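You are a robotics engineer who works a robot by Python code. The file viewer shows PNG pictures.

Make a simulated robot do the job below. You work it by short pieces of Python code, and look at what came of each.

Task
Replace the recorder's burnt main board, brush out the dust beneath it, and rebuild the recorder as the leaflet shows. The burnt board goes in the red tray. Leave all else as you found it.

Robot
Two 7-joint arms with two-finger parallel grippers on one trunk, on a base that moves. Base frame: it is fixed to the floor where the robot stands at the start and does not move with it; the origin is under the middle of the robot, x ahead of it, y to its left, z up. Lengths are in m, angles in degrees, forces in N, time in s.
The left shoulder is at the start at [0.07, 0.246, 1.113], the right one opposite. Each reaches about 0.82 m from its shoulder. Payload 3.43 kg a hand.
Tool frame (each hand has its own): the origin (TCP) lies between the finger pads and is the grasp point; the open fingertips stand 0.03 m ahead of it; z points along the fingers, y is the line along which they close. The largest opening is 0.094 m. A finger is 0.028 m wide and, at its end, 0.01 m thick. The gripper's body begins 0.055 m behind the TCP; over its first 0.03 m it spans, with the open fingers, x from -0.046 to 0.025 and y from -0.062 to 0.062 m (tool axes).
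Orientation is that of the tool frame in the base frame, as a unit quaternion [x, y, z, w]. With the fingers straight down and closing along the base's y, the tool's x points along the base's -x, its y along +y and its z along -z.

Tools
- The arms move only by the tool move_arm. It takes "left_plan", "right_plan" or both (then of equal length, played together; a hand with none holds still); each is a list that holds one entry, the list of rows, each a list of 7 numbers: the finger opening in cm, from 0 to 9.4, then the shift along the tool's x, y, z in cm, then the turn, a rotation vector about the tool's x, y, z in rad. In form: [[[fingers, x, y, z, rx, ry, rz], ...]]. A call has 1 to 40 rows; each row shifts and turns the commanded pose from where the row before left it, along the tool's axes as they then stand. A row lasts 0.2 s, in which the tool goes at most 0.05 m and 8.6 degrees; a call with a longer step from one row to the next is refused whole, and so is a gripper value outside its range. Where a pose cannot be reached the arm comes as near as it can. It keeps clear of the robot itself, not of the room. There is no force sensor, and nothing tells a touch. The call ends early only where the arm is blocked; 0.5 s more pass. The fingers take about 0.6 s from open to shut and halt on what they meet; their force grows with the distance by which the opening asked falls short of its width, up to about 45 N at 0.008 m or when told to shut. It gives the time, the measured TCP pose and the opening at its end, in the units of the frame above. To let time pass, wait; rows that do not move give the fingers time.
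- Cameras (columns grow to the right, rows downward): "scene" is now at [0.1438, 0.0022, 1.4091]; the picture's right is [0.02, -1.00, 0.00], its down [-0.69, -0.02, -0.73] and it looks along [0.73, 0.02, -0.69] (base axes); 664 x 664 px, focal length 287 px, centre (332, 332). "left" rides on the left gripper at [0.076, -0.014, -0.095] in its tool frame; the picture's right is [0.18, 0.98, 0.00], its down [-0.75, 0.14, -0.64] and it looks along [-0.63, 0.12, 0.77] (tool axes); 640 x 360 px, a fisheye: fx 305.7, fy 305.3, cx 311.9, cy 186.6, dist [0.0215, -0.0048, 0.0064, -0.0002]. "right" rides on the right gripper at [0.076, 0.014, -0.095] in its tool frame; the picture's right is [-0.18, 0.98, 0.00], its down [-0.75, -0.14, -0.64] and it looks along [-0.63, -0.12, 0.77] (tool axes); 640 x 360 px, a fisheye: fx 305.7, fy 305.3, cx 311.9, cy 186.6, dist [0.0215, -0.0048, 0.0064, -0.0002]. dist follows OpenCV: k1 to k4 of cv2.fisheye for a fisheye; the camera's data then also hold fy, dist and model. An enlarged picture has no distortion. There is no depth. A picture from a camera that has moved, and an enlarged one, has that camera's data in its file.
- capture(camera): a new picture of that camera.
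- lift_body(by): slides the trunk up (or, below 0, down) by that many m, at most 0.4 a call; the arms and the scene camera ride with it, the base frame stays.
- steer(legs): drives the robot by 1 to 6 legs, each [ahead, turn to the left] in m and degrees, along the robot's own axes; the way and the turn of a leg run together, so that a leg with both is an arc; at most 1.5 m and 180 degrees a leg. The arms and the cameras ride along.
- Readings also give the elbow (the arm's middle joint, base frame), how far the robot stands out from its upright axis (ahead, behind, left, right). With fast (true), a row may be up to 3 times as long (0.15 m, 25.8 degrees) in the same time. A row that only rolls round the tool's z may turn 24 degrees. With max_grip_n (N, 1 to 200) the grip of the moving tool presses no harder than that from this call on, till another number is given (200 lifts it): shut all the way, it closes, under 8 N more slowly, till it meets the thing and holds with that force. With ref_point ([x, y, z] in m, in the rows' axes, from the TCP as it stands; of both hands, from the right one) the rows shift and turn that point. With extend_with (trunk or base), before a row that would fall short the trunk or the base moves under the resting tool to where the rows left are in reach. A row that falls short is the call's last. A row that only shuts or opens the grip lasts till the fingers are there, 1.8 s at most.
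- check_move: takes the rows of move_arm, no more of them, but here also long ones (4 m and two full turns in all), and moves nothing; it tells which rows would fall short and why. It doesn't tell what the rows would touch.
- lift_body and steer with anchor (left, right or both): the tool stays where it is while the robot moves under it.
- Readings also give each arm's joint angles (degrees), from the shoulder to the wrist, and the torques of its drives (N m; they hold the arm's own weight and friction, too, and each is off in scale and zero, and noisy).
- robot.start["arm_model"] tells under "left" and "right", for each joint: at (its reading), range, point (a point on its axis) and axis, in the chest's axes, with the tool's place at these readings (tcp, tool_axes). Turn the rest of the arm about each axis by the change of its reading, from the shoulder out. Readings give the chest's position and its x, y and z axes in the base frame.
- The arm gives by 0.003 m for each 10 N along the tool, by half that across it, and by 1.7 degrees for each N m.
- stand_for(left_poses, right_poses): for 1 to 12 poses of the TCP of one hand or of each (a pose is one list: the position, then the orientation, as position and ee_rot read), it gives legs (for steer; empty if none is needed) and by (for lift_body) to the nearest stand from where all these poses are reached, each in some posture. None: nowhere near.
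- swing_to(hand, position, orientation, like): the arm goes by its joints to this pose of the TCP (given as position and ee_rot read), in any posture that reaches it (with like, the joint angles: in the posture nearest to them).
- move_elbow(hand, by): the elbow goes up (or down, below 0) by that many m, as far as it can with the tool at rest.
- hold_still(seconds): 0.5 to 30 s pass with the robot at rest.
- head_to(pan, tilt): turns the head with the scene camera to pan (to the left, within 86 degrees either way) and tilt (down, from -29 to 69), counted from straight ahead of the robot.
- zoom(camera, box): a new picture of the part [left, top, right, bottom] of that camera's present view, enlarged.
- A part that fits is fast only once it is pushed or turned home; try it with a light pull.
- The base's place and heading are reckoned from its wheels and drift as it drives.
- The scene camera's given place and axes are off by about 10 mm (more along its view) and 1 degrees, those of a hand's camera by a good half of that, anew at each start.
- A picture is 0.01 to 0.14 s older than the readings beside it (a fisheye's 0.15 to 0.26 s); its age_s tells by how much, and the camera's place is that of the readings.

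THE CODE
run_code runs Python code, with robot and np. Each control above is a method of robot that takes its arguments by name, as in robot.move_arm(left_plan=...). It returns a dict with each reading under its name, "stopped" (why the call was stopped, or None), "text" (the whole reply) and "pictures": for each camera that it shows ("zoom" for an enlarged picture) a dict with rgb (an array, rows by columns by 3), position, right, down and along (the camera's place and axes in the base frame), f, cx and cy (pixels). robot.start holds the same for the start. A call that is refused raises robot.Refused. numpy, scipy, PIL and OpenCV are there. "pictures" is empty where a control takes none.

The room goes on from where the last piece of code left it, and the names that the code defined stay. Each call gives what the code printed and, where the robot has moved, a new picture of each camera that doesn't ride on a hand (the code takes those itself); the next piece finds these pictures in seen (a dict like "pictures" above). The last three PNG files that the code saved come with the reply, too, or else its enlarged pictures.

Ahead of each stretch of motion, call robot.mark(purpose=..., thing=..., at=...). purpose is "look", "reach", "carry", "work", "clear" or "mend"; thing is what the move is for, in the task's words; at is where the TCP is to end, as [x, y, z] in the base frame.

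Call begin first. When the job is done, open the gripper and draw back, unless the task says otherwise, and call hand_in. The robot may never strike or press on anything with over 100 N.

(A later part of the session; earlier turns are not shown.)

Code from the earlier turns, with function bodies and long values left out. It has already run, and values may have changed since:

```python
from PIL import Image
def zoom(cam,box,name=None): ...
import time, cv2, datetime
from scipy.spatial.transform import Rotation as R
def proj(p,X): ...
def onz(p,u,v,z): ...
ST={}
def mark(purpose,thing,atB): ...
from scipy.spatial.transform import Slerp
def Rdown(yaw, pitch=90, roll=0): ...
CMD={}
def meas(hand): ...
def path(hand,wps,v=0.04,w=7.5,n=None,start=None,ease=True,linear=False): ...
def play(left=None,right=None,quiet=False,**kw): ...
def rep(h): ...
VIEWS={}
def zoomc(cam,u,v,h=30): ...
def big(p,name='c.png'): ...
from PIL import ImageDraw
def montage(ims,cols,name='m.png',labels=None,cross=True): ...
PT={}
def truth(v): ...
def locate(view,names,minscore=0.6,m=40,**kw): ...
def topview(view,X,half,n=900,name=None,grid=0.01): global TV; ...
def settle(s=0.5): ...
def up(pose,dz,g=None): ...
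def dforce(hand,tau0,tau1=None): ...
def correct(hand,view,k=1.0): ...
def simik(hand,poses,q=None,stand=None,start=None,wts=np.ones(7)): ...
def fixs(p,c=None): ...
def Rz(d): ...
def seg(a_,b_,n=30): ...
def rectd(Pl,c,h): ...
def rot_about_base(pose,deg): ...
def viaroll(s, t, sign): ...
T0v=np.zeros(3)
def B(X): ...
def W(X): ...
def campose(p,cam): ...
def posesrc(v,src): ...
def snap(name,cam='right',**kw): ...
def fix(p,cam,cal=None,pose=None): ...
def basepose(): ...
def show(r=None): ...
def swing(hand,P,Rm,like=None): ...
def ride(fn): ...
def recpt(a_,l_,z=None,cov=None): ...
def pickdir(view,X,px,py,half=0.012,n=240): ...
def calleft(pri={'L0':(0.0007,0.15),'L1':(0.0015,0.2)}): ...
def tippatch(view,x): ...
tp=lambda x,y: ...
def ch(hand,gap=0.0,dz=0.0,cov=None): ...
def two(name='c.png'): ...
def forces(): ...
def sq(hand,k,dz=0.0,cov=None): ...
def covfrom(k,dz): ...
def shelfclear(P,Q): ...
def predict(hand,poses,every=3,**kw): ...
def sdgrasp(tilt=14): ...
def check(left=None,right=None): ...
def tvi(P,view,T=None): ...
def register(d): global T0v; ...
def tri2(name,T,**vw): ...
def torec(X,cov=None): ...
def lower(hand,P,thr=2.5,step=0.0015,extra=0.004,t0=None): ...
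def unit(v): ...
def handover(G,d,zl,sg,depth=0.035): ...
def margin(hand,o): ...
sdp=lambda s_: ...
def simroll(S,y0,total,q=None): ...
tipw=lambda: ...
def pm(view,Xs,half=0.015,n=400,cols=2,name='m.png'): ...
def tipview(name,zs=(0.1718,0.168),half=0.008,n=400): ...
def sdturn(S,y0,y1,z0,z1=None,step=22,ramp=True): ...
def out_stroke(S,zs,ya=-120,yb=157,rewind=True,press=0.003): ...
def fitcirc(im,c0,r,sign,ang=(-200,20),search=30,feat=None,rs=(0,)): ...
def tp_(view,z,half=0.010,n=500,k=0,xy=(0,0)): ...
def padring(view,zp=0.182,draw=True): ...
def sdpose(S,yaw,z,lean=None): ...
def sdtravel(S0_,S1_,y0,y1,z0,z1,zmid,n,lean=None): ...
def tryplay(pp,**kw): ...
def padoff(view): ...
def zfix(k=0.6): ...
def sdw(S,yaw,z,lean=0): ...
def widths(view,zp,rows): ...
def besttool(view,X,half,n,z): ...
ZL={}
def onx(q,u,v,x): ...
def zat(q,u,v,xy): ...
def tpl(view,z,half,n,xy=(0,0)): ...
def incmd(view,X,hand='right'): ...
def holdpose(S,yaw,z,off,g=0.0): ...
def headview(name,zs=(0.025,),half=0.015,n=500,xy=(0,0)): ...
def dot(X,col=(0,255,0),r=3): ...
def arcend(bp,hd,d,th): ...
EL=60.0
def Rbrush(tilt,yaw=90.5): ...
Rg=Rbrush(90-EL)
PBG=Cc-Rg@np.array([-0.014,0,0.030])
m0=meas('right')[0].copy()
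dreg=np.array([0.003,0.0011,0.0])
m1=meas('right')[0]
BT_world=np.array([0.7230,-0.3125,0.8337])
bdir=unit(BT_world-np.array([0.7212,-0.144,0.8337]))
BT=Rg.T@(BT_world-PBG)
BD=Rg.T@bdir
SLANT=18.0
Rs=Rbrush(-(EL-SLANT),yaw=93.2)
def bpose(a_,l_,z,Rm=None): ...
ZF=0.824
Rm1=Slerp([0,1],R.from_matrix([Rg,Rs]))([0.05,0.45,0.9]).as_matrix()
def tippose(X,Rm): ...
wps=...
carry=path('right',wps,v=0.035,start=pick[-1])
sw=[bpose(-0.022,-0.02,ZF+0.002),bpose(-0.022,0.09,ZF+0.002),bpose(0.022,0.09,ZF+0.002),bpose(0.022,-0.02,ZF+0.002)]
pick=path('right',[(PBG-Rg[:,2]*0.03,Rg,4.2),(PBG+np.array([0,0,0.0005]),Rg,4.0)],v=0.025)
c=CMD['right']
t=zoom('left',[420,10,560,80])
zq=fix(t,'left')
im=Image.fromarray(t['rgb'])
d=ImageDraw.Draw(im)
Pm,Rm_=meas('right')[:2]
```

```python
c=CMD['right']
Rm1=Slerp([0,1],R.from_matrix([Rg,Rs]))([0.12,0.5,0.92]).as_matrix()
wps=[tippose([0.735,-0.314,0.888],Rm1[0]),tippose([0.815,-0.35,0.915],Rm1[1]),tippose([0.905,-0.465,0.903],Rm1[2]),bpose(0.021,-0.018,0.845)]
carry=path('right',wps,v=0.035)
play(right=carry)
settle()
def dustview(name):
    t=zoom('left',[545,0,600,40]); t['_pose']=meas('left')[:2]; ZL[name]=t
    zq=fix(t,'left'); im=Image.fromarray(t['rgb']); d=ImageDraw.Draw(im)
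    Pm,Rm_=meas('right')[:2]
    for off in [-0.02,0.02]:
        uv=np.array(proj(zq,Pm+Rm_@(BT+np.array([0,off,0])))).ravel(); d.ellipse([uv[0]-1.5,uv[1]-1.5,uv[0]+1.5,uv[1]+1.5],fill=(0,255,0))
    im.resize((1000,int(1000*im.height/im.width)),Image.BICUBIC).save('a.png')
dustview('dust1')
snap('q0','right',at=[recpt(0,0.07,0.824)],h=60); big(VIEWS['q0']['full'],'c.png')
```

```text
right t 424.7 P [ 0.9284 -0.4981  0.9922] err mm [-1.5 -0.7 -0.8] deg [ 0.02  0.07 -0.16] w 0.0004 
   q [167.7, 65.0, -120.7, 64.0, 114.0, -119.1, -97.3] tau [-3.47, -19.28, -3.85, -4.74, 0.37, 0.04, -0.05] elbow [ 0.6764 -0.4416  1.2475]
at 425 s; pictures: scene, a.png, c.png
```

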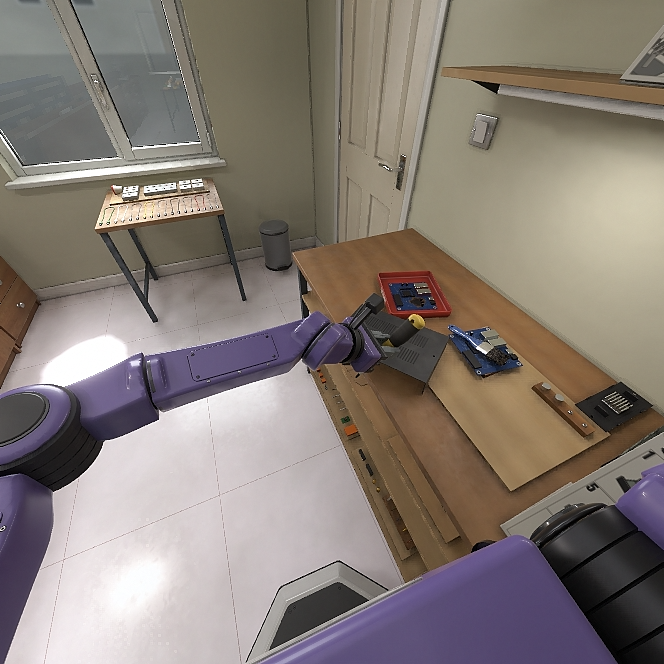

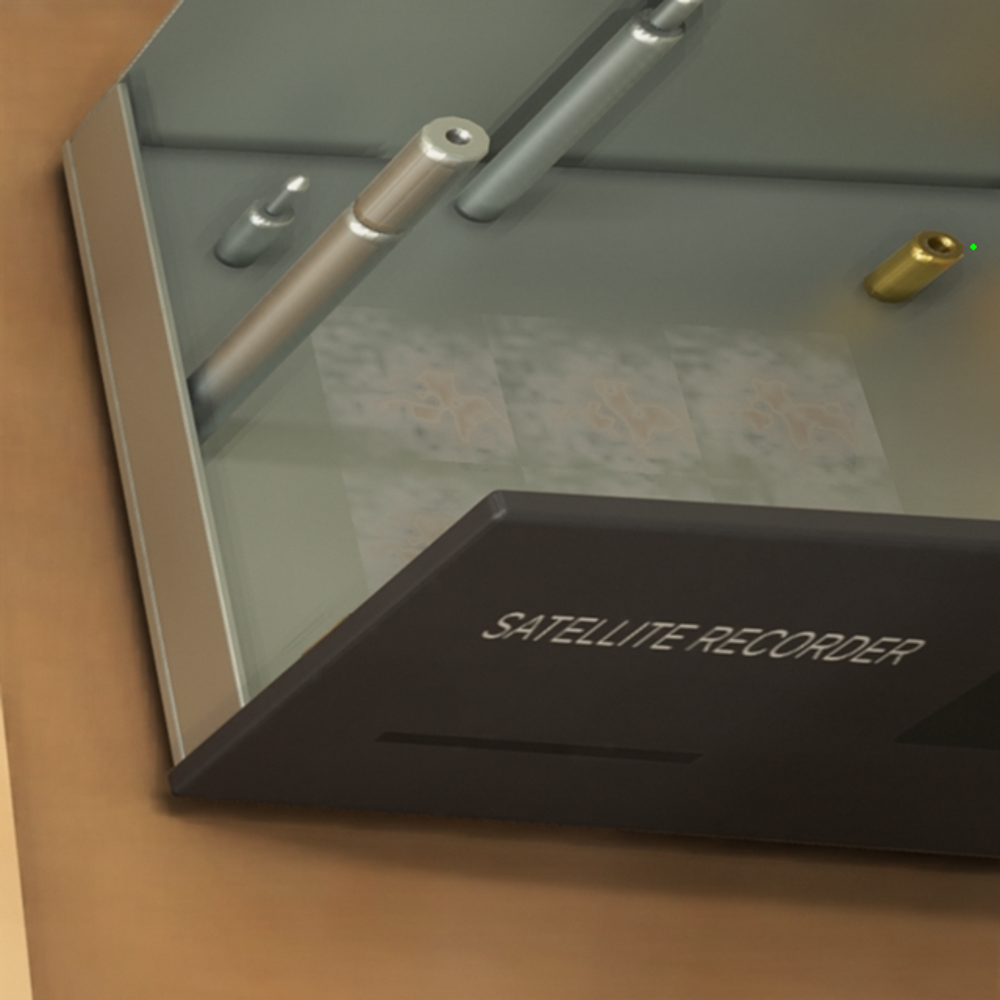

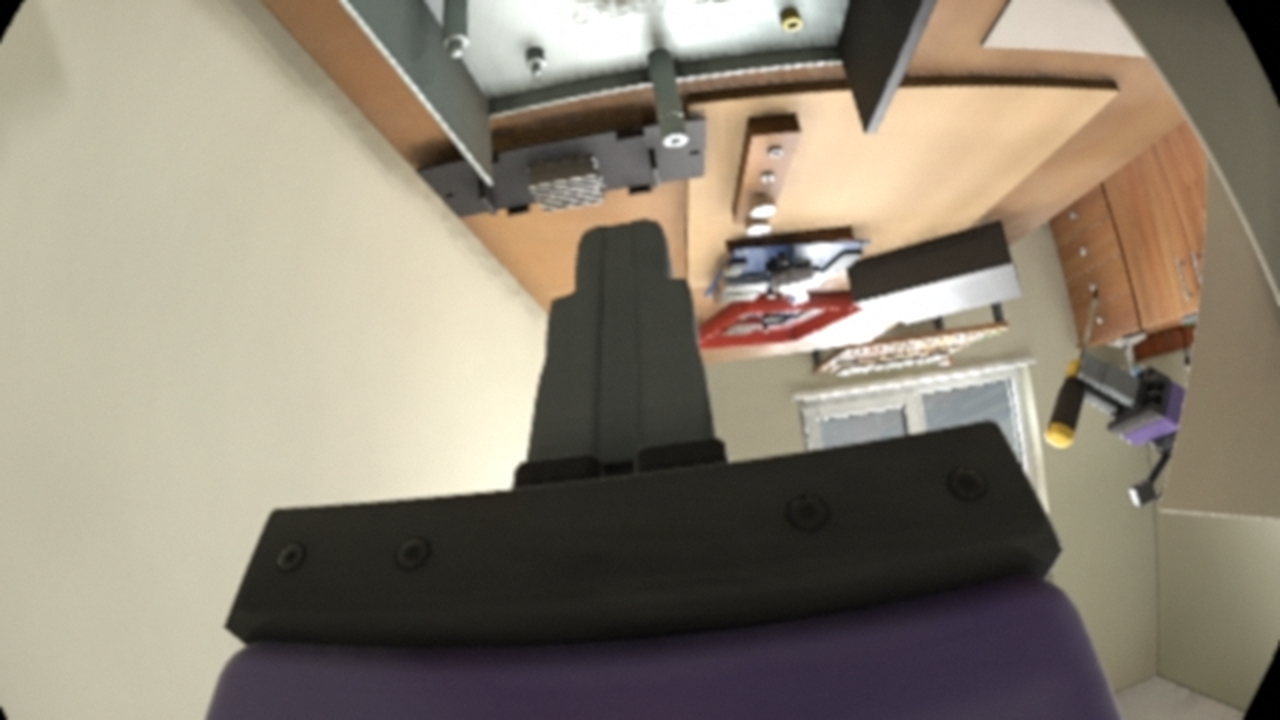

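```python
zs_=zoomc('scene',485,353,50); Image.fromarray(zs_['rgb']).resize((1100,1100),Image.BICUBIC).save('a.png')
ZS1=zs_
t=zoom('left',[300,0,470,40]); t['_pose']=meas('left')[:2]; ZL['br1']=t; print(t['rgb'].shape,t['f'])
Image.fromarray(t['rgb']).resize((1280,int(1280*t['rgb'].shape[0]/t['rgb'].shape[1])),Image.BICUBIC).save('b.png')
q=fix(VIEWS['q0']['full'],'right'); uv=np.array(proj(q,np.array([0.79,-0.05,0.855]))).ravel()
t=zoomc('right',uv[0],uv[1],45); t['_pose']=VIEWS['q0']['full']['_pose']; ZR1=t
Image.fromarray(t['rgb'][::-1,::-1]).resize((1100,1100),Image.BICUBIC).save('c.png')
```

```text
(640, 640, 3) 918.9
at 425 s; pictures: a.png, b.png, c.png
```

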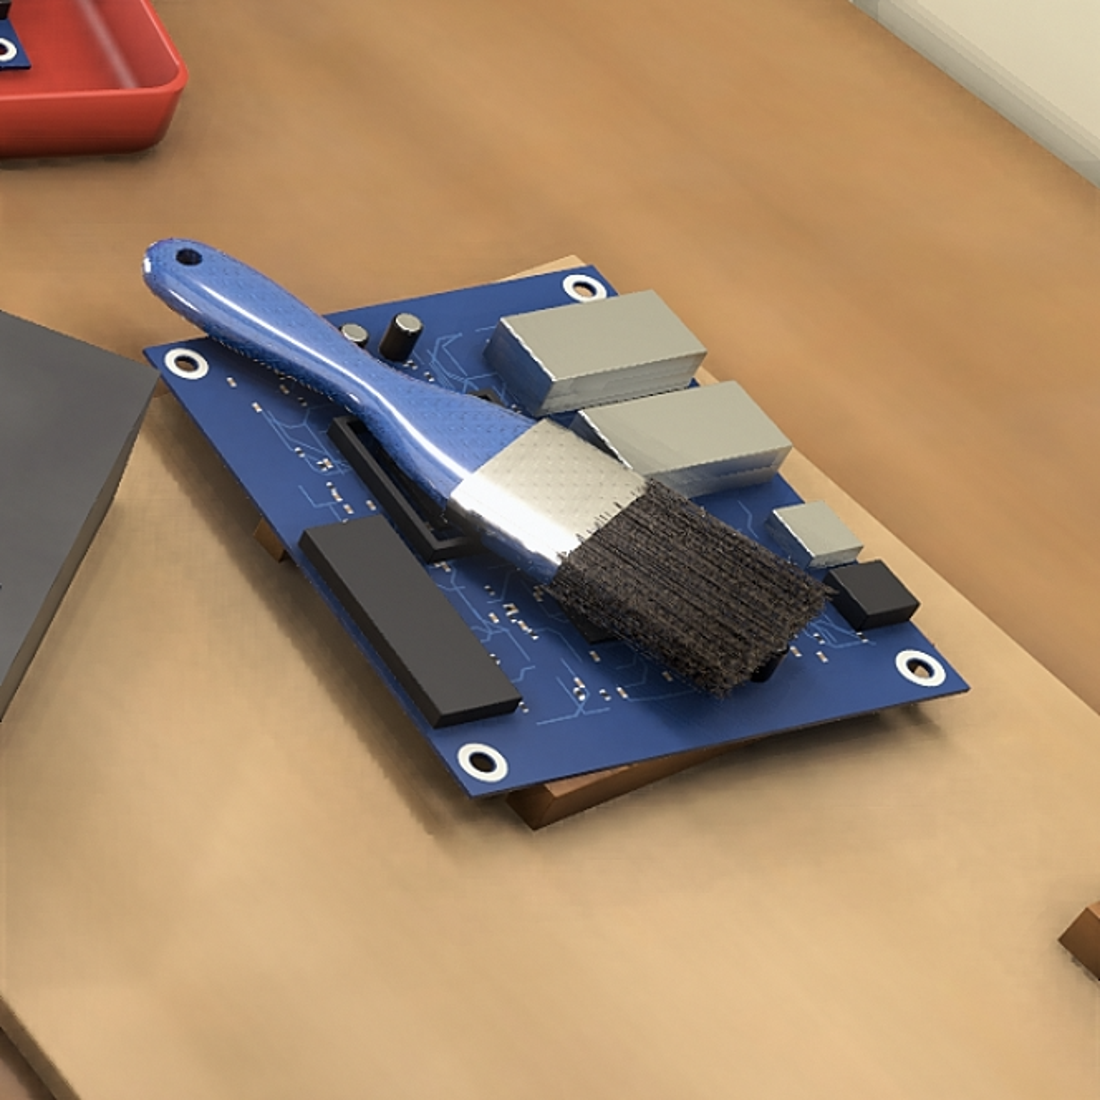

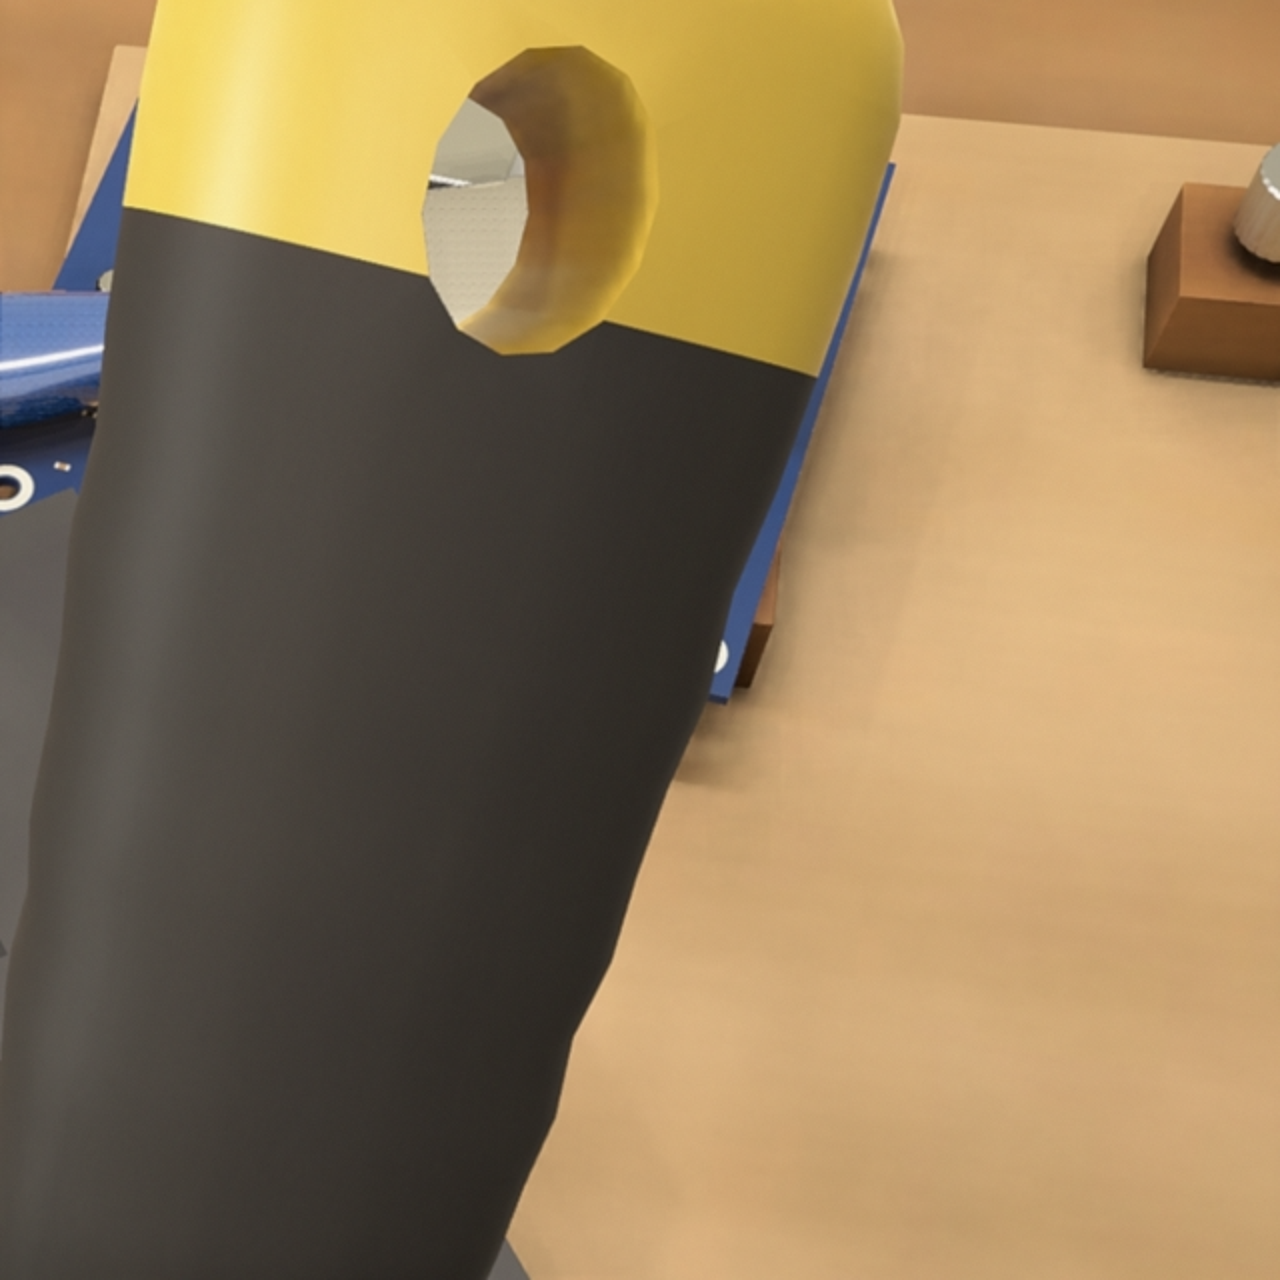

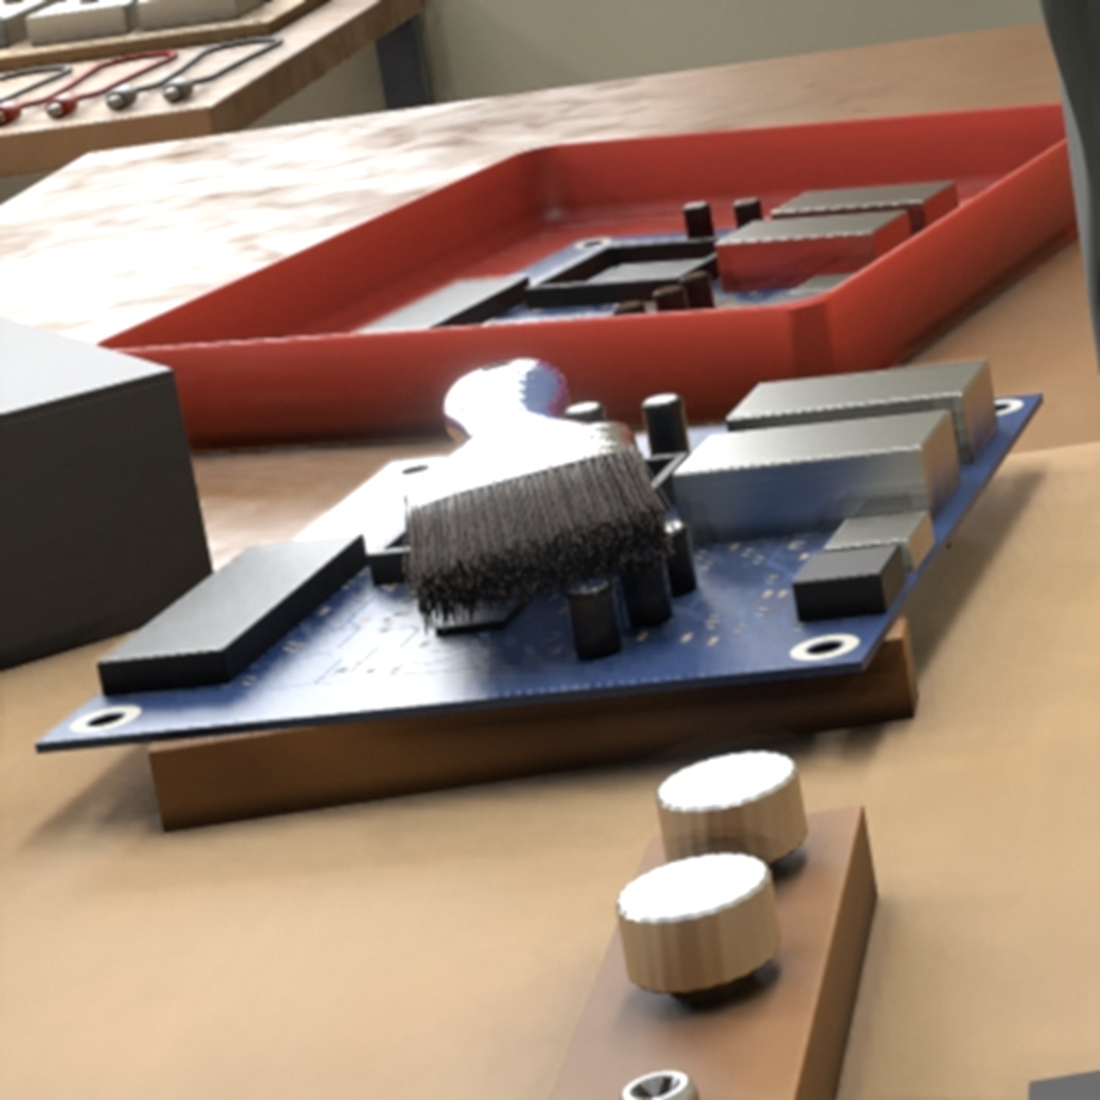

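```python
qs=fixs(ZS1); qr=fix(ZR1,'right')
def sray(u_,v_):
    k=ZS1['rgb'].shape[1]/1100; o=np.array(qs['position']); a=np.array(onz(qs,u_*k-0.5,v_*k-0.5,0.5)); return o,unit(a-o)
def rray(u_,v_):
    k=ZR1['rgb'].shape[1]/1100; o=np.array(qr['position']); a=np.array(onz(qr,(1100-u_)*k-0.5,(1100-v_)*k-0.5,0.5)); return o,unit(a-o)
def tri_(*rs):
    A=sum(np.eye(3)-np.outer(d,d) for o,d in rs); b=sum((np.eye(3)-np.outer(d,d))@o for o,d in rs); X=np.linalg.solve(A,b)
    return X,np.mean([np.linalg.norm((np.eye(3)-np.outer(d,d))@(X-o)) for o,d in rs])
def atz(r,z): return r[0]+r[1]*(z-r[0][2])/r[1][2]
NBH={}
for nm,s,r_ in [('fr',(482,763),(105,719)),('br',(919,667),(825,647)),('fl',(186,364),(415,469)),('bl',(584,289),(1003,408))]:
    X,e=tri_(sray(*s),rray(*r_)); NBH[nm]=atz(sray(*s),0.8441); print(nm,np.round(X,4),round(e*1000,1),np.round(NBH[nm],4),np.round(atz(rray(*r_),0.8441),4))
print('yaw',np.degrees(np.arctan2(*(NBH['br']-NBH['fr'])[[1,0]])))
for nm,s,r_ in [('hole',(188,257),(510,362)),('ferrule tf',(568,555),(408,503)),('ferrule tb',(652,478),(638,443)),('cap2',(407,322),(662,402))]:
    X,e=tri_(sray(*s),rray(*r_)); print(nm,np.round(X,4),round(e*1000,1))
print('cover corner',np.round(atz(sray(158,370),0.883),4),np.round(tri_(sray(158,370),rray(172,370))[0],4))
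```

```text
fr [ 0.7188 -0.0891  0.845 ] 0.5 [ 0.7202 -0.0883  0.8441] [ 0.7178 -0.0874  0.8441]
br [ 0.8374 -0.1051  0.8452] 0.8 [ 0.8397 -0.1041  0.8441] [ 0.8367 -0.104   0.8441]
fl [0.737  0.0439 0.8447] 0.5 [0.7382 0.0448 0.8441] [0.7364 0.0447 0.8441]
bl [0.8568 0.0283 0.8441] 0.4 [0.8574 0.0286 0.8441] [0.8567 0.0272 0.8441]
yaw -7.552837092525277
hole [0.7526 0.0686 0.8575] 0.4
ferrule tf [ 0.7635 -0.0567  0.8654] 1.0
ferrule tb [ 0.8005 -0.0447  0.8665] 0.4
cap2 [0.7912 0.0278 0.8556] 0.8
cover corner [0.6957 0.0194 0.883 ] [0.7007 0.0233 0.8764]
at 425 s; pictures: none, as the robot has not moved
```

```python
HOLE=np.array([0.7526,0.0686,0.852]); FERR=np.array([0.782,-0.0507,0.860])
bd=unit(FERR-HOLE); byaw=np.degrees(np.arctan2(bd[1],bd[0]))+180; print(bd,byaw)
FAT=HOLE+bd*0.019; BTw=HOLE+bd*0.1685
def grip2(e,depth=0.0075):
    Rg2=Rbrush(90-e,byaw)
    P=FAT-Rg2@np.array([0,0,0.030-depth])
    return P,Rg2
for e in (90,80,72):
    P,Rg2=grip2(e); BT2=Rg2.T@(BTw-P); BD2=Rg2.T@bd; rel=np.degrees(np.arccos(BD2[2]))
    print('e',e,'rel',round(rel,1),np.round(P,4))
    st=(P+np.array([0,0,0.06]),Rg2,4.0)
    pp=path('right',[(np.array([0.85,-0.3,1.02]),Rbrush(-15,97),4.0),st,(P,Rg2,4.0)],v=0.04)
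    o=simik('right',pp); q_=o[-1][0]; print('  pick',np.round(q_),o[-1][2] if len(o[-1])>2 else None)
    for sl in (20,30):
        Rs2=Rbrush(-(rel-sl),93.2)
        sw=[(recpt(a_,l_,0.826)-Rs2@BT2,Rs2,0) for a_,l_ in [(0.022,-0.02),(0.022,0.09),(-0.022,0.09),(-0.022,-0.02)]]
        pre=path('right',[up(sw[0],0.03)],v=0.02)
        print('  slant',sl,'cam z',np.round(sw[0][0]+Rs2@np.array([0.107,0.014,-0.11]),3))
        o=simik('right',pre); 
        predict('right',sw,1,q=o[-1][0])
```

```text
[ 0.2388 -0.9689  0.065 ] 103.8439764731279
e 90 rel 93.7 [0.7571 0.0502 0.8757]
  pick [ 92.  14. -62.  41.  92. -88. -41.] 4.154943832571638e-06
  slant 20 cam z [ 0.924 -0.624  0.901]
0 [ 170.   79. -147.   53.  164. -164.  -58.] elbow [ 0.695 -0.466  1.192] wrist [ 0.935 -0.695  1.139] leaf 0.11 shelf 0.213 err 0.05
1 [ 145.   71.  -92.   67.  155. -141.  -84.] elbow [ 0.693 -0.41   1.205] wrist [ 0.934 -0.56   1.026] leaf 0.1 shelf 0.222 err 0.0
2 [ 144.   65.  -92.   81.  155. -145.  -89.] elbow [ 0.685 -0.392  1.229] wrist [ 0.89  -0.563  1.026] leaf 0.1 shelf 0.209 err 0.0001
3 [ 170.   75. -132.   67.  164. -164.  -70.] elbow [ 0.694 -0.458  1.204] wrist [ 0.895 -0.69   1.068] leaf 0.104 shelf 0.222 err 0.05
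  slant 30 cam z [ 0.923 -0.61   0.918]
0 [ 169.   76. -121.   59.  146. -140.  -84.] elbow [ 0.696 -0.454  1.197] wrist [ 0.939 -0.633  1.05 ] leaf 0.101 shelf 0.227 err 0.0
1 [ 152.   64.  -92.   72.  129. -119.  -98.] elbow [ 0.683 -0.401  1.239] wrist [ 0.932 -0.523  1.05 ] leaf 0.121 shelf 0.201 err 0.0
2 [ 151.   58.  -92.   86.  129. -120. -105.] elbow [ 0.671 -0.384  1.263] wrist [ 0.888 -0.526  1.05 ] leaf 0.115 shelf 0.195 err 0.0001
3 [ 166.   69. -116.   74.  138. -138.  -95.] elbow [ 0.689 -0.442  1.23 ] wrist [ 0.895 -0.636  1.05 ] leaf 0.11 shelf 0.206 err 0.0
e 80 rel 83.7 [0.7562 0.054  0.8754]
  pick [  80.   32.  -51.    2.   83. -109.  -10.] 0.039678686811321286
  slant 20 cam z [ 0.925 -0.633  0.929]
0 [ 168.   79. -128.   55.  163. -153.  -73.] elbow [ 0.697 -0.459  1.183] wrist [ 0.94  -0.657  1.061] leaf 0.094 shelf 0.236 err 0.0
1 [ 145.   65.  -94.   71.  141. -130.  -92.] elbow [ 0.686 -0.395  1.228] wrist [ 0.933 -0.547  1.061] leaf 0.119 shelf 0.207 err 0.0
2 [ 144.   59.  -94.   85.  141. -132.  -98.] elbow [ 0.674 -0.375  1.25 ] wrist [ 0.889 -0.55   1.061] leaf 0.115 shelf 0.2 err 0.0001
3 [ 164.   72. -121.   71.  151. -150.  -85.] elbow [ 0.692 -0.444  1.218] wrist [ 0.896 -0.659  1.061] leaf 0.108 shelf 0.213 err 0.0
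  slant 30 cam z [ 0.924 -0.613  0.948]
0 [ 169.   69. -117.   64.  123. -123.  -96.] elbow [ 0.688 -0.445  1.23 ] wrist [ 0.938 -0.614  1.081] leaf 0.127 shelf 0.201 err 0.0
1 [ 155.   58.  -92.   75.  113. -106. -103.] elbow [ 0.672 -0.395  1.265] wrist [ 0.931 -0.504  1.081] leaf 0.139 shelf 0.185 err 0.0
2 [ 154.   52.  -93.   89.  114. -106. -110.] elbow [ 0.657 -0.379  1.29 ] wrist [ 0.887 -0.507  1.081] leaf 0.131 shelf 0.183 err 0.0001
3 [ 166.   62. -113.   79.  119. -121. -105.] elbow [ 0.678 -0.432  1.26 ] wrist [ 0.894 -0.617  1.081] leaf 0.129 shelf 0.189 err 0.0
e 72 rel 75.7 [0.7555 0.0569 0.8746]
  pick [  57.   45.   -6.    5.  100. -153.   64.] 0.05
  slant 20 cam z [ 0.925 -0.637  0.953]
0 [ 168.   73. -124.   60.  138. -136.  -87.] elbow [ 0.693 -0.452  1.212] wrist [ 0.939 -0.642  1.086] leaf 0.118 shelf 0.212 err 0.0
1 [ 150.   60.  -96.   74.  125. -117.  -98.] elbow [ 0.677 -0.392  1.253] wrist [ 0.933 -0.532  1.086] leaf 0.136 shelf 0.19 err 0.0
2 [ 148.   54.  -96.   87.  125. -118. -105.] elbow [ 0.663 -0.373  1.275] wrist [ 0.889 -0.535  1.086] leaf 0.13 shelf 0.188 err 0.0001
3 [ 164.   66. -118.   75.  132. -134.  -98.] elbow [ 0.684 -0.435  1.243] wrist [ 0.895 -0.644  1.086] leaf 0.126 shelf 0.197 err 0.0
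  slant 30 cam z [ 0.923 -0.613  0.971]
0 [ 164.   64. -112.   68.  113. -114. -100.] elbow [ 0.682 -0.43   1.249] wrist [ 0.936 -0.595  1.104] leaf 0.141 shelf 0.187 err 0.0
1 [ 152.   54.  -91.   77.  106.  -99. -103.] elbow [ 0.663 -0.379  1.278] wrist [ 0.93  -0.485  1.104] leaf 0.15 shelf 0.177 err 0.0
2 [ 151.   48.  -91.   91.  107.  -98. -110.] elbow [ 0.645 -0.363  1.302] wrist [ 0.886 -0.488  1.104] leaf 0.141 shelf 0.178 err 0.0
3 [ 162.   58. -110.   82.  110. -112. -109.] elbow [ 0.67  -0.415  1.277] wrist [ 0.893 -0.597  1.104] leaf 0.141 shelf 0.18 err 0.0
at 425 s; pictures: none, as the robot has not moved
```

```python
P,Rg2=grip2(90)
c=CMD['right']
Rm1=Slerp([0,1],R.from_matrix([c[1],Rg2]))([0.35,0.85]).as_matrix()
Ph=(P+np.array([0,0,0.045]),Rg2,4.0)
wps=[(np.array([0.885,-0.37,1.0]),Rm1[0],2.0),(np.array([0.80,-0.10,0.965]),Rm1[1],4.0),Ph]
pp=path('right',wps,v=0.045)
o=predict('right',pp,3)
mark('mend','brush',P)
play(right=pp)
settle()
snap('q1','right',at=[FAT,FERR,np.array([0.7188,-0.0891,0.8441]),np.array([0.8374,-0.1051,0.8441]),np.array([0.737,0.0439,0.8441])],h=45)
big(VIEWS['q1']['full'],'c.png')
T=topview('q1',np.array([0.765,0.02,0.856]),0.08,n=1000,name='a.png',grid=0.02)
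```

```text
0 [ 160.   60. -113.   70.  110. -114. -101.] elbow [ 0.675 -0.417  1.266] wrist [ 0.93  -0.597  1.142] leaf 0.159 shelf 0.171 err 0.0
3 [ 136.   36.  -90.   92.  101.  -96. -106.] elbow [ 0.61  -0.294  1.303] wrist [ 0.886 -0.432  1.171] leaf 0.165 shelf 0.156 err 0.0
6 [123.  18. -77.  95.  98. -86. -95.] elbow [ 0.535 -0.217  1.29 ] wrist [ 0.843 -0.273  1.17 ] leaf 0.176 shelf 0.178 err 0.0
9 [113.   8. -69.  83.  93. -84. -74.] elbow [ 0.486 -0.177  1.251] wrist [ 0.801 -0.115  1.153] leaf 0.253 shelf 0.209 err 0.0
12 [102.  11. -63.  53.  89. -88. -47.] elbow [ 0.498 -0.165  1.193] wrist [0.763 0.027 1.118] leaf 0.26 shelf 0.255 err 0.0
13 [ 99.  13. -61.  44.  88. -91. -40.] elbow [ 0.51  -0.167  1.178] wrist [0.757 0.05  1.111] leaf 0.251 shelf 0.264 err 0.0001
right t 428.5 P [0.7564 0.0516 0.9195] err mm [-0.8  1.4 -1.2] deg [-0.36  0.07  0.17] w 0.04 
   q [97.6, 13.3, -63.4, 42.9, 91.0, -92.2, -39.6] tau [17.48, -2.93, -5.1, -3.38, 0.17, 0.09, -0.02] elbow [ 0.5076 -0.1653  1.1691]
at 429 s; pictures: scene, c.png, a.png
```

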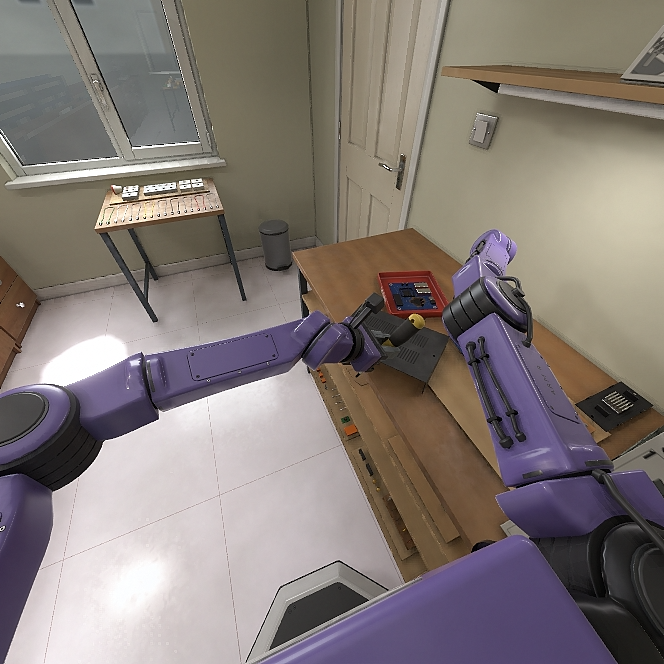

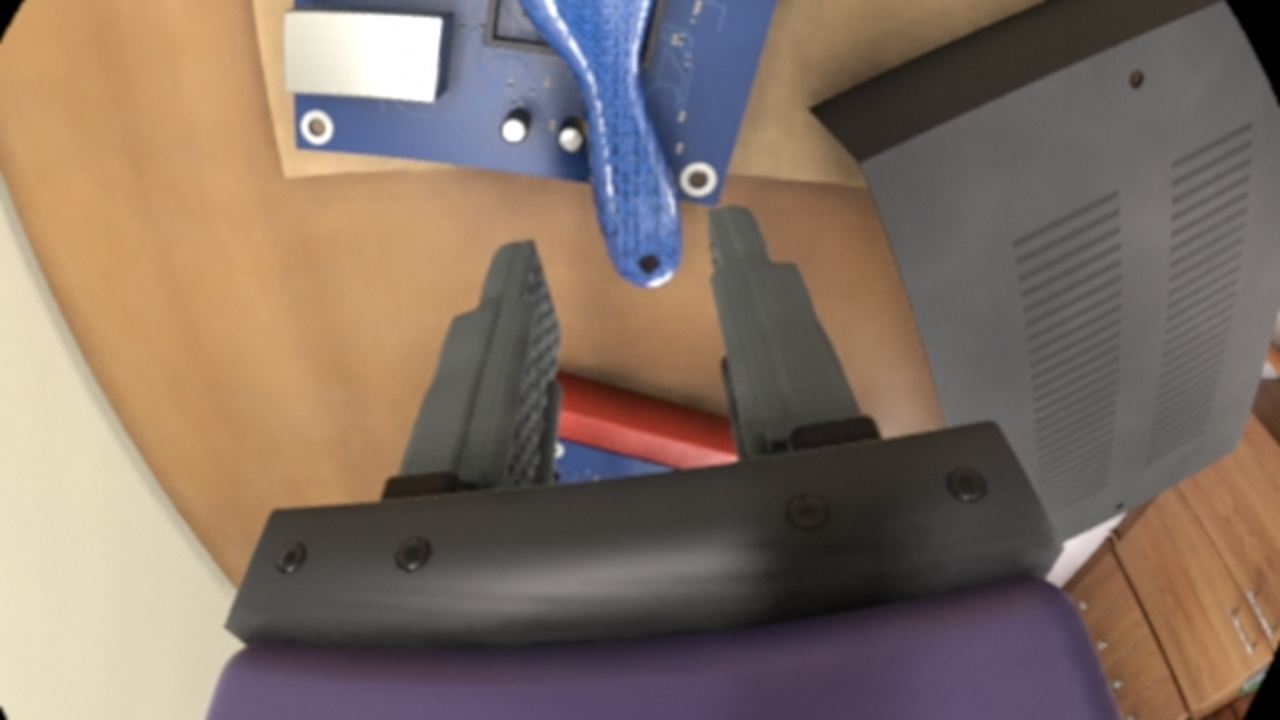

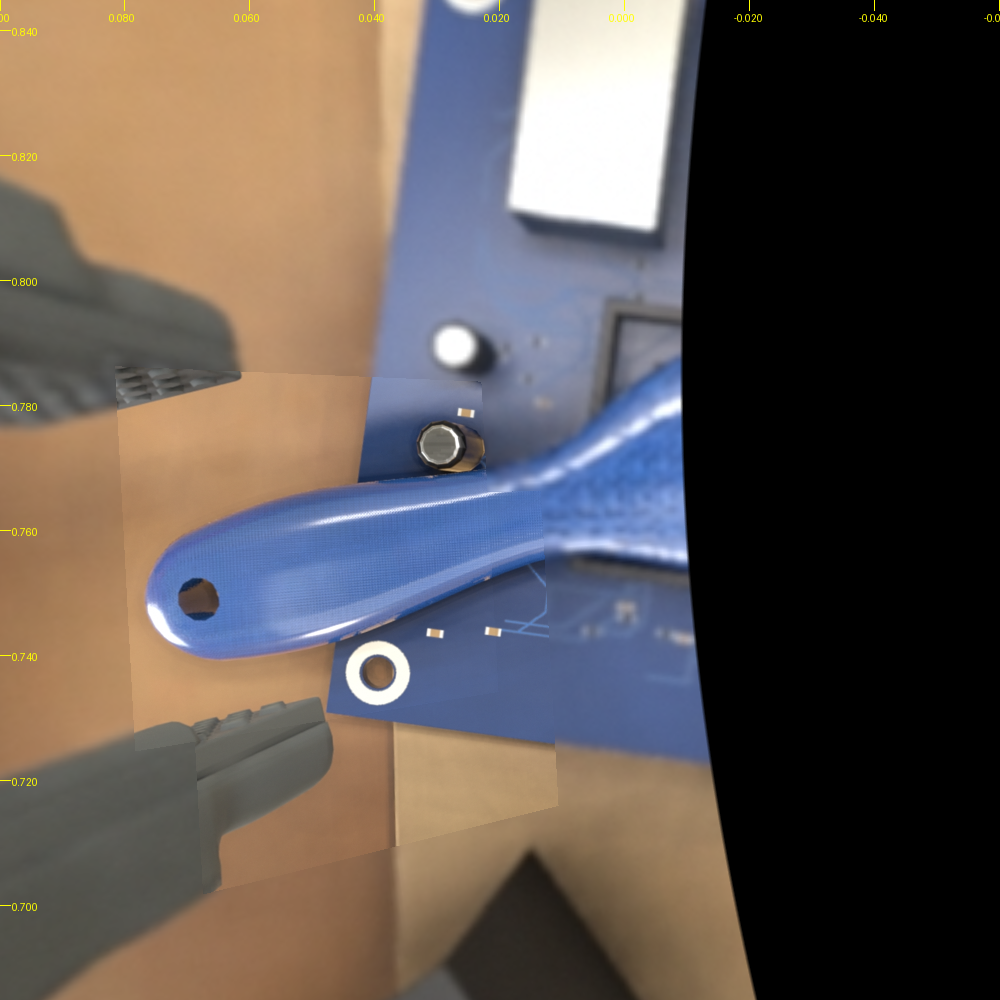

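```python
Xg=incmd('q1',[0.7541,0.0515,0.8752]); print(Xg)
yv=np.degrees(np.arctan2(-VIEWS['q1']['full']['_pose'][1][1,0],-VIEWS['q1']['full']['_pose'][1][0,0])); print(yv)
Rg2=Rdown(byaw+(105.5-yv))
t0_=list(ST['right_joint torques'])
pp=path('right',[(Xg+np.array([0,0,0.015]),Rg2,3.8),(Xg,Rg2,3.6)],v=0.015)
play(right=pp+[(Xg,Rg2,0.0)],max_grip_n=15)
settle(); print(dforce('right',t0_))
snap('q2','right',at=[FAT],h=50)
play(right=path('right',[(Xg+np.array([0,0,0.02]),None,None)],v=0.008))
settle(1.0)
snap('q3','right',at=[FAT+np.array([0,0,0.02])],h=50)
Image.fromarray(np.vstack([cv2.resize(VIEWS[v]['full']['rgb'],None,fx=2,fy=2,interpolation=cv2.INTER_CUBIC) for v in ('q2','q3')])).save('c.png')
montage([tp_(v,0.02,0.035,500) for v in ('q2','q3')],2)
```

```text
[0.7546 0.0498 0.8764]
103.82892061019047
right t 431.3 P [0.7554 0.0499 0.8751] err mm [ 0.8  0.1 -1.3] deg [-0.3   0.16  0.25] w 0.0243 
   q [93.4, 13.9, -61.1, 42.0, 90.4, -87.4, -42.9] tau [17.21, -2.09, -4.58, -2.94, -0.01, 0.07, -0.04] elbow [ 0.5123 -0.1654  1.151 ]
[ 0.6914  0.1924 -1.9993]
right t 433.3 P [0.755  0.0499 0.8957] err mm [ 0.4  0.1 -0.7] deg [-0.26  0.01  0.25] w 0.0242 
   q [96.0, 13.3, -61.2, 43.5, 89.4, -88.8, -42.7] tau [16.73, -1.69, -4.78, -3.49, 0.0, 0.01, -0.02] elbow [ 0.5089 -0.1653  1.1643]
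at 434 s; pictures: scene, c.png, m.png
```

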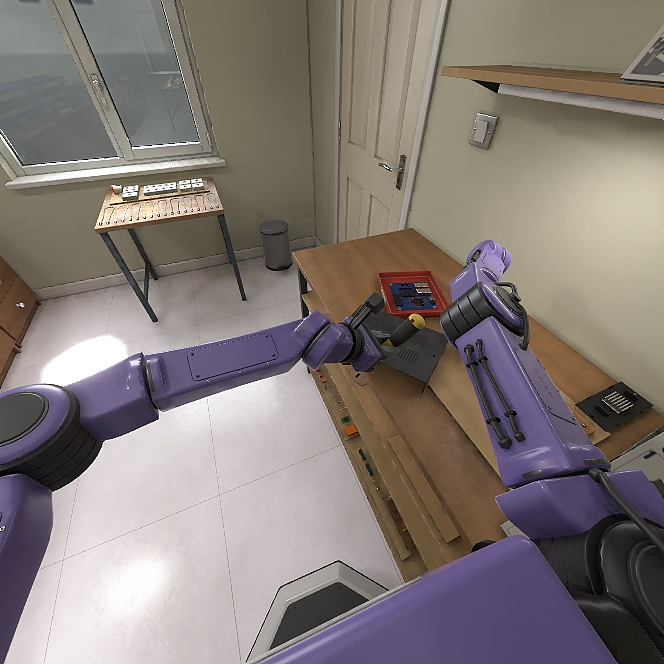

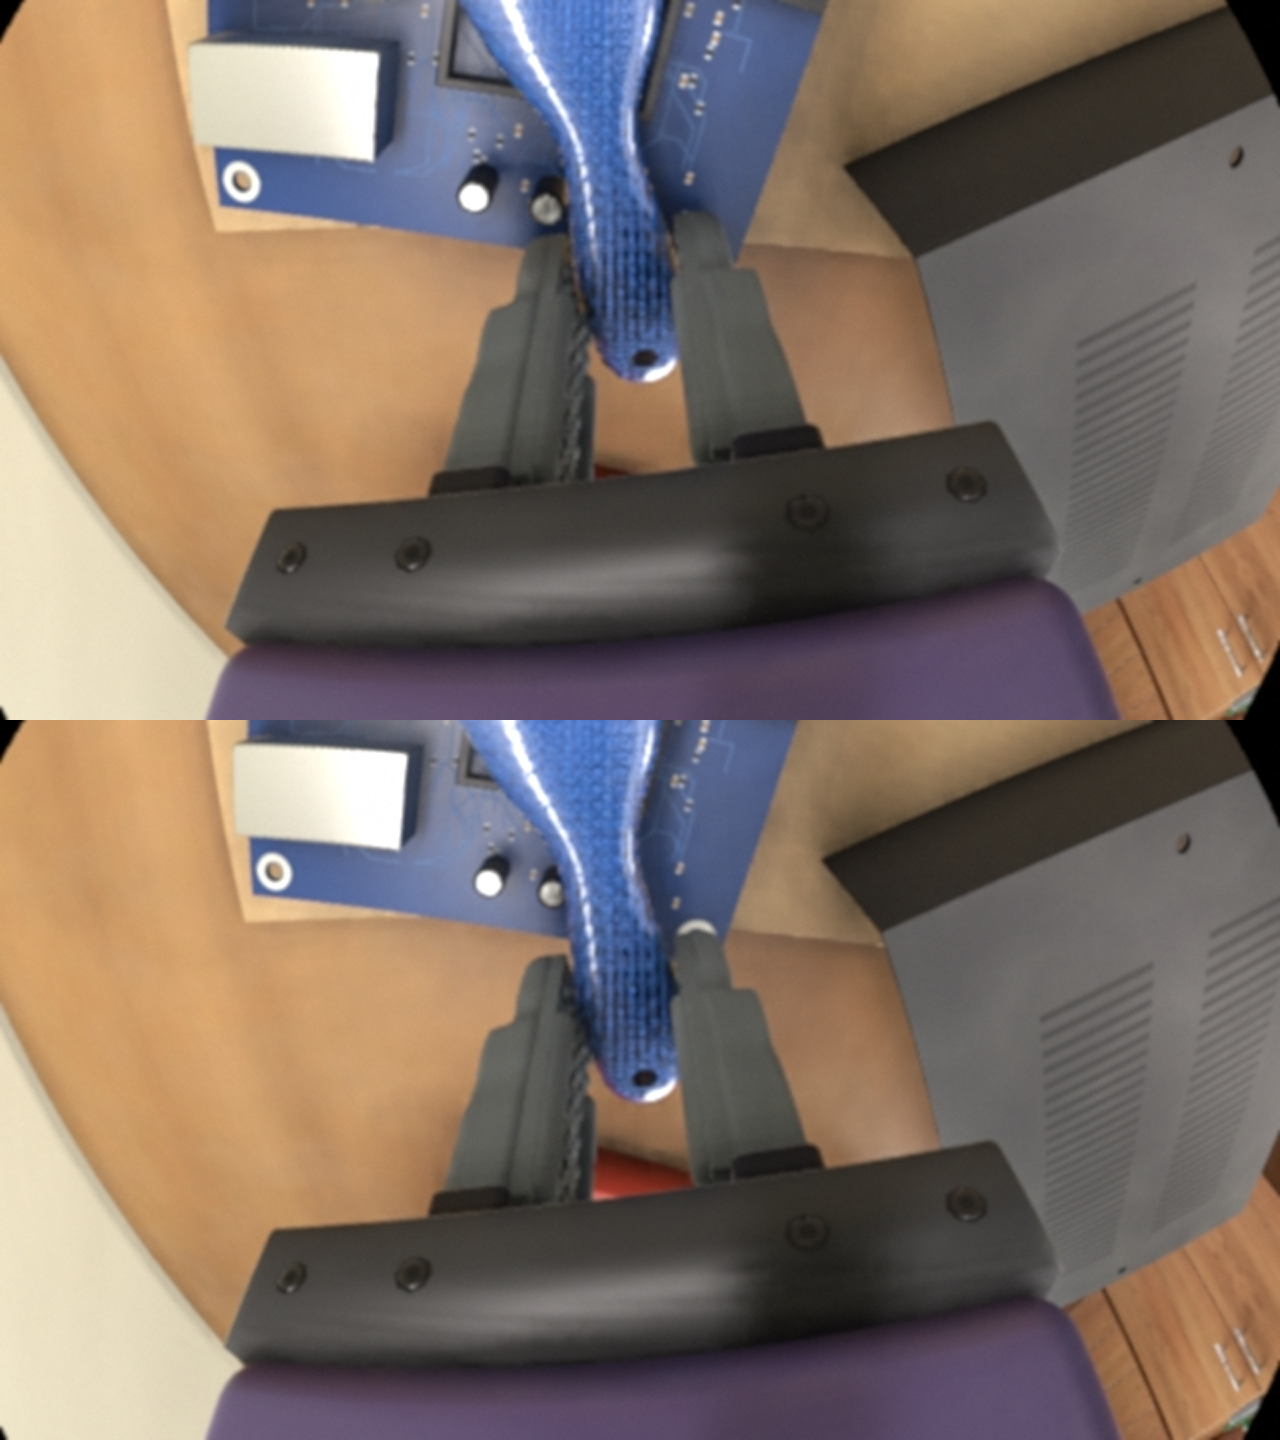

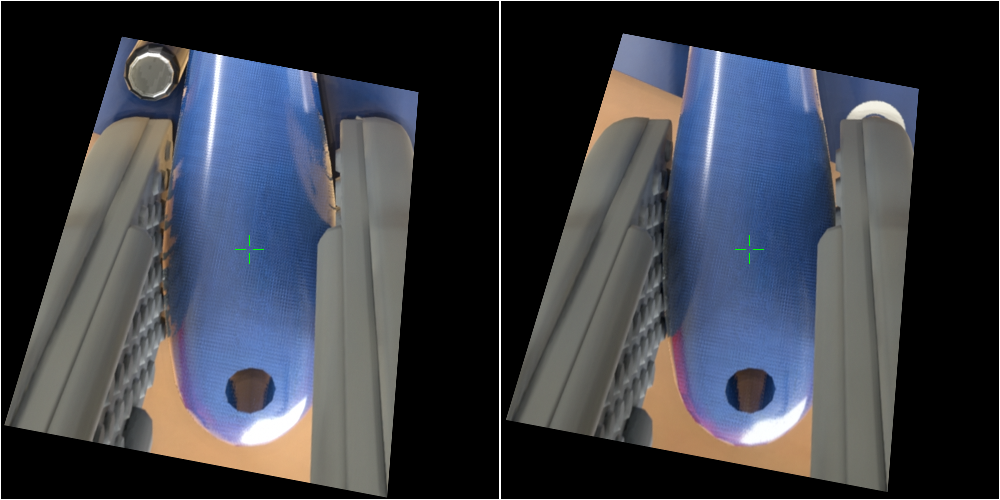

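```python
c=CMD['right']
Rp=Rbrush(-4.2,90.6)
Pp=np.array([0.7213,-0.144,0.8337])-Rp@np.array([-0.0182,0,0.023]); print(Pp)
wps=[(np.array([0.752,0.02,0.908]),None,0.0),(np.array([0.73,-0.11,0.905]),Rbrush(-2,94),0.0),(Pp+np.array([0,0,0.022]),Rp,0.0),(Pp+np.array([0,0,0.006]),Rp,0.0)]
pp=path('right',wps,v=0.025)
play(right=pp)
settle()
lower('right',Pp+np.array([0,0,0.0025]),thr=2.0,step=0.0012,extra=0.003)
snap('q4','right',at=[PT['bh']],h=50); big(VIEWS['q4']['full'],'c.png')
t=zoom('left',[420,10,560,80]); t['_pose']=meas('left')[:2]; ZL['br2']=t
Image.fromarray(t['rgb']).resize((1000,1000)).save('a.png')
```

```text
[ 0.7215 -0.1638  0.8553]
right t 436.9 P [ 0.721  -0.1639  0.8613] err mm [-0.5 -0.  -0. ] deg [-0.06  0.    0.19] w 0.0243 
   q [104.7, -3.4, -62.8, 107.5, 107.5, -72.8, -83.1] tau [12.28, -3.45, -7.01, -1.47, 0.13, 0.12, 0.02] elbow [ 0.4258 -0.1537  1.2107]
z cmd 0.8578 read 0.8601 F [-1.1 -0.  -6.4]
at 438 s; pictures: scene, c.png, a.png
```

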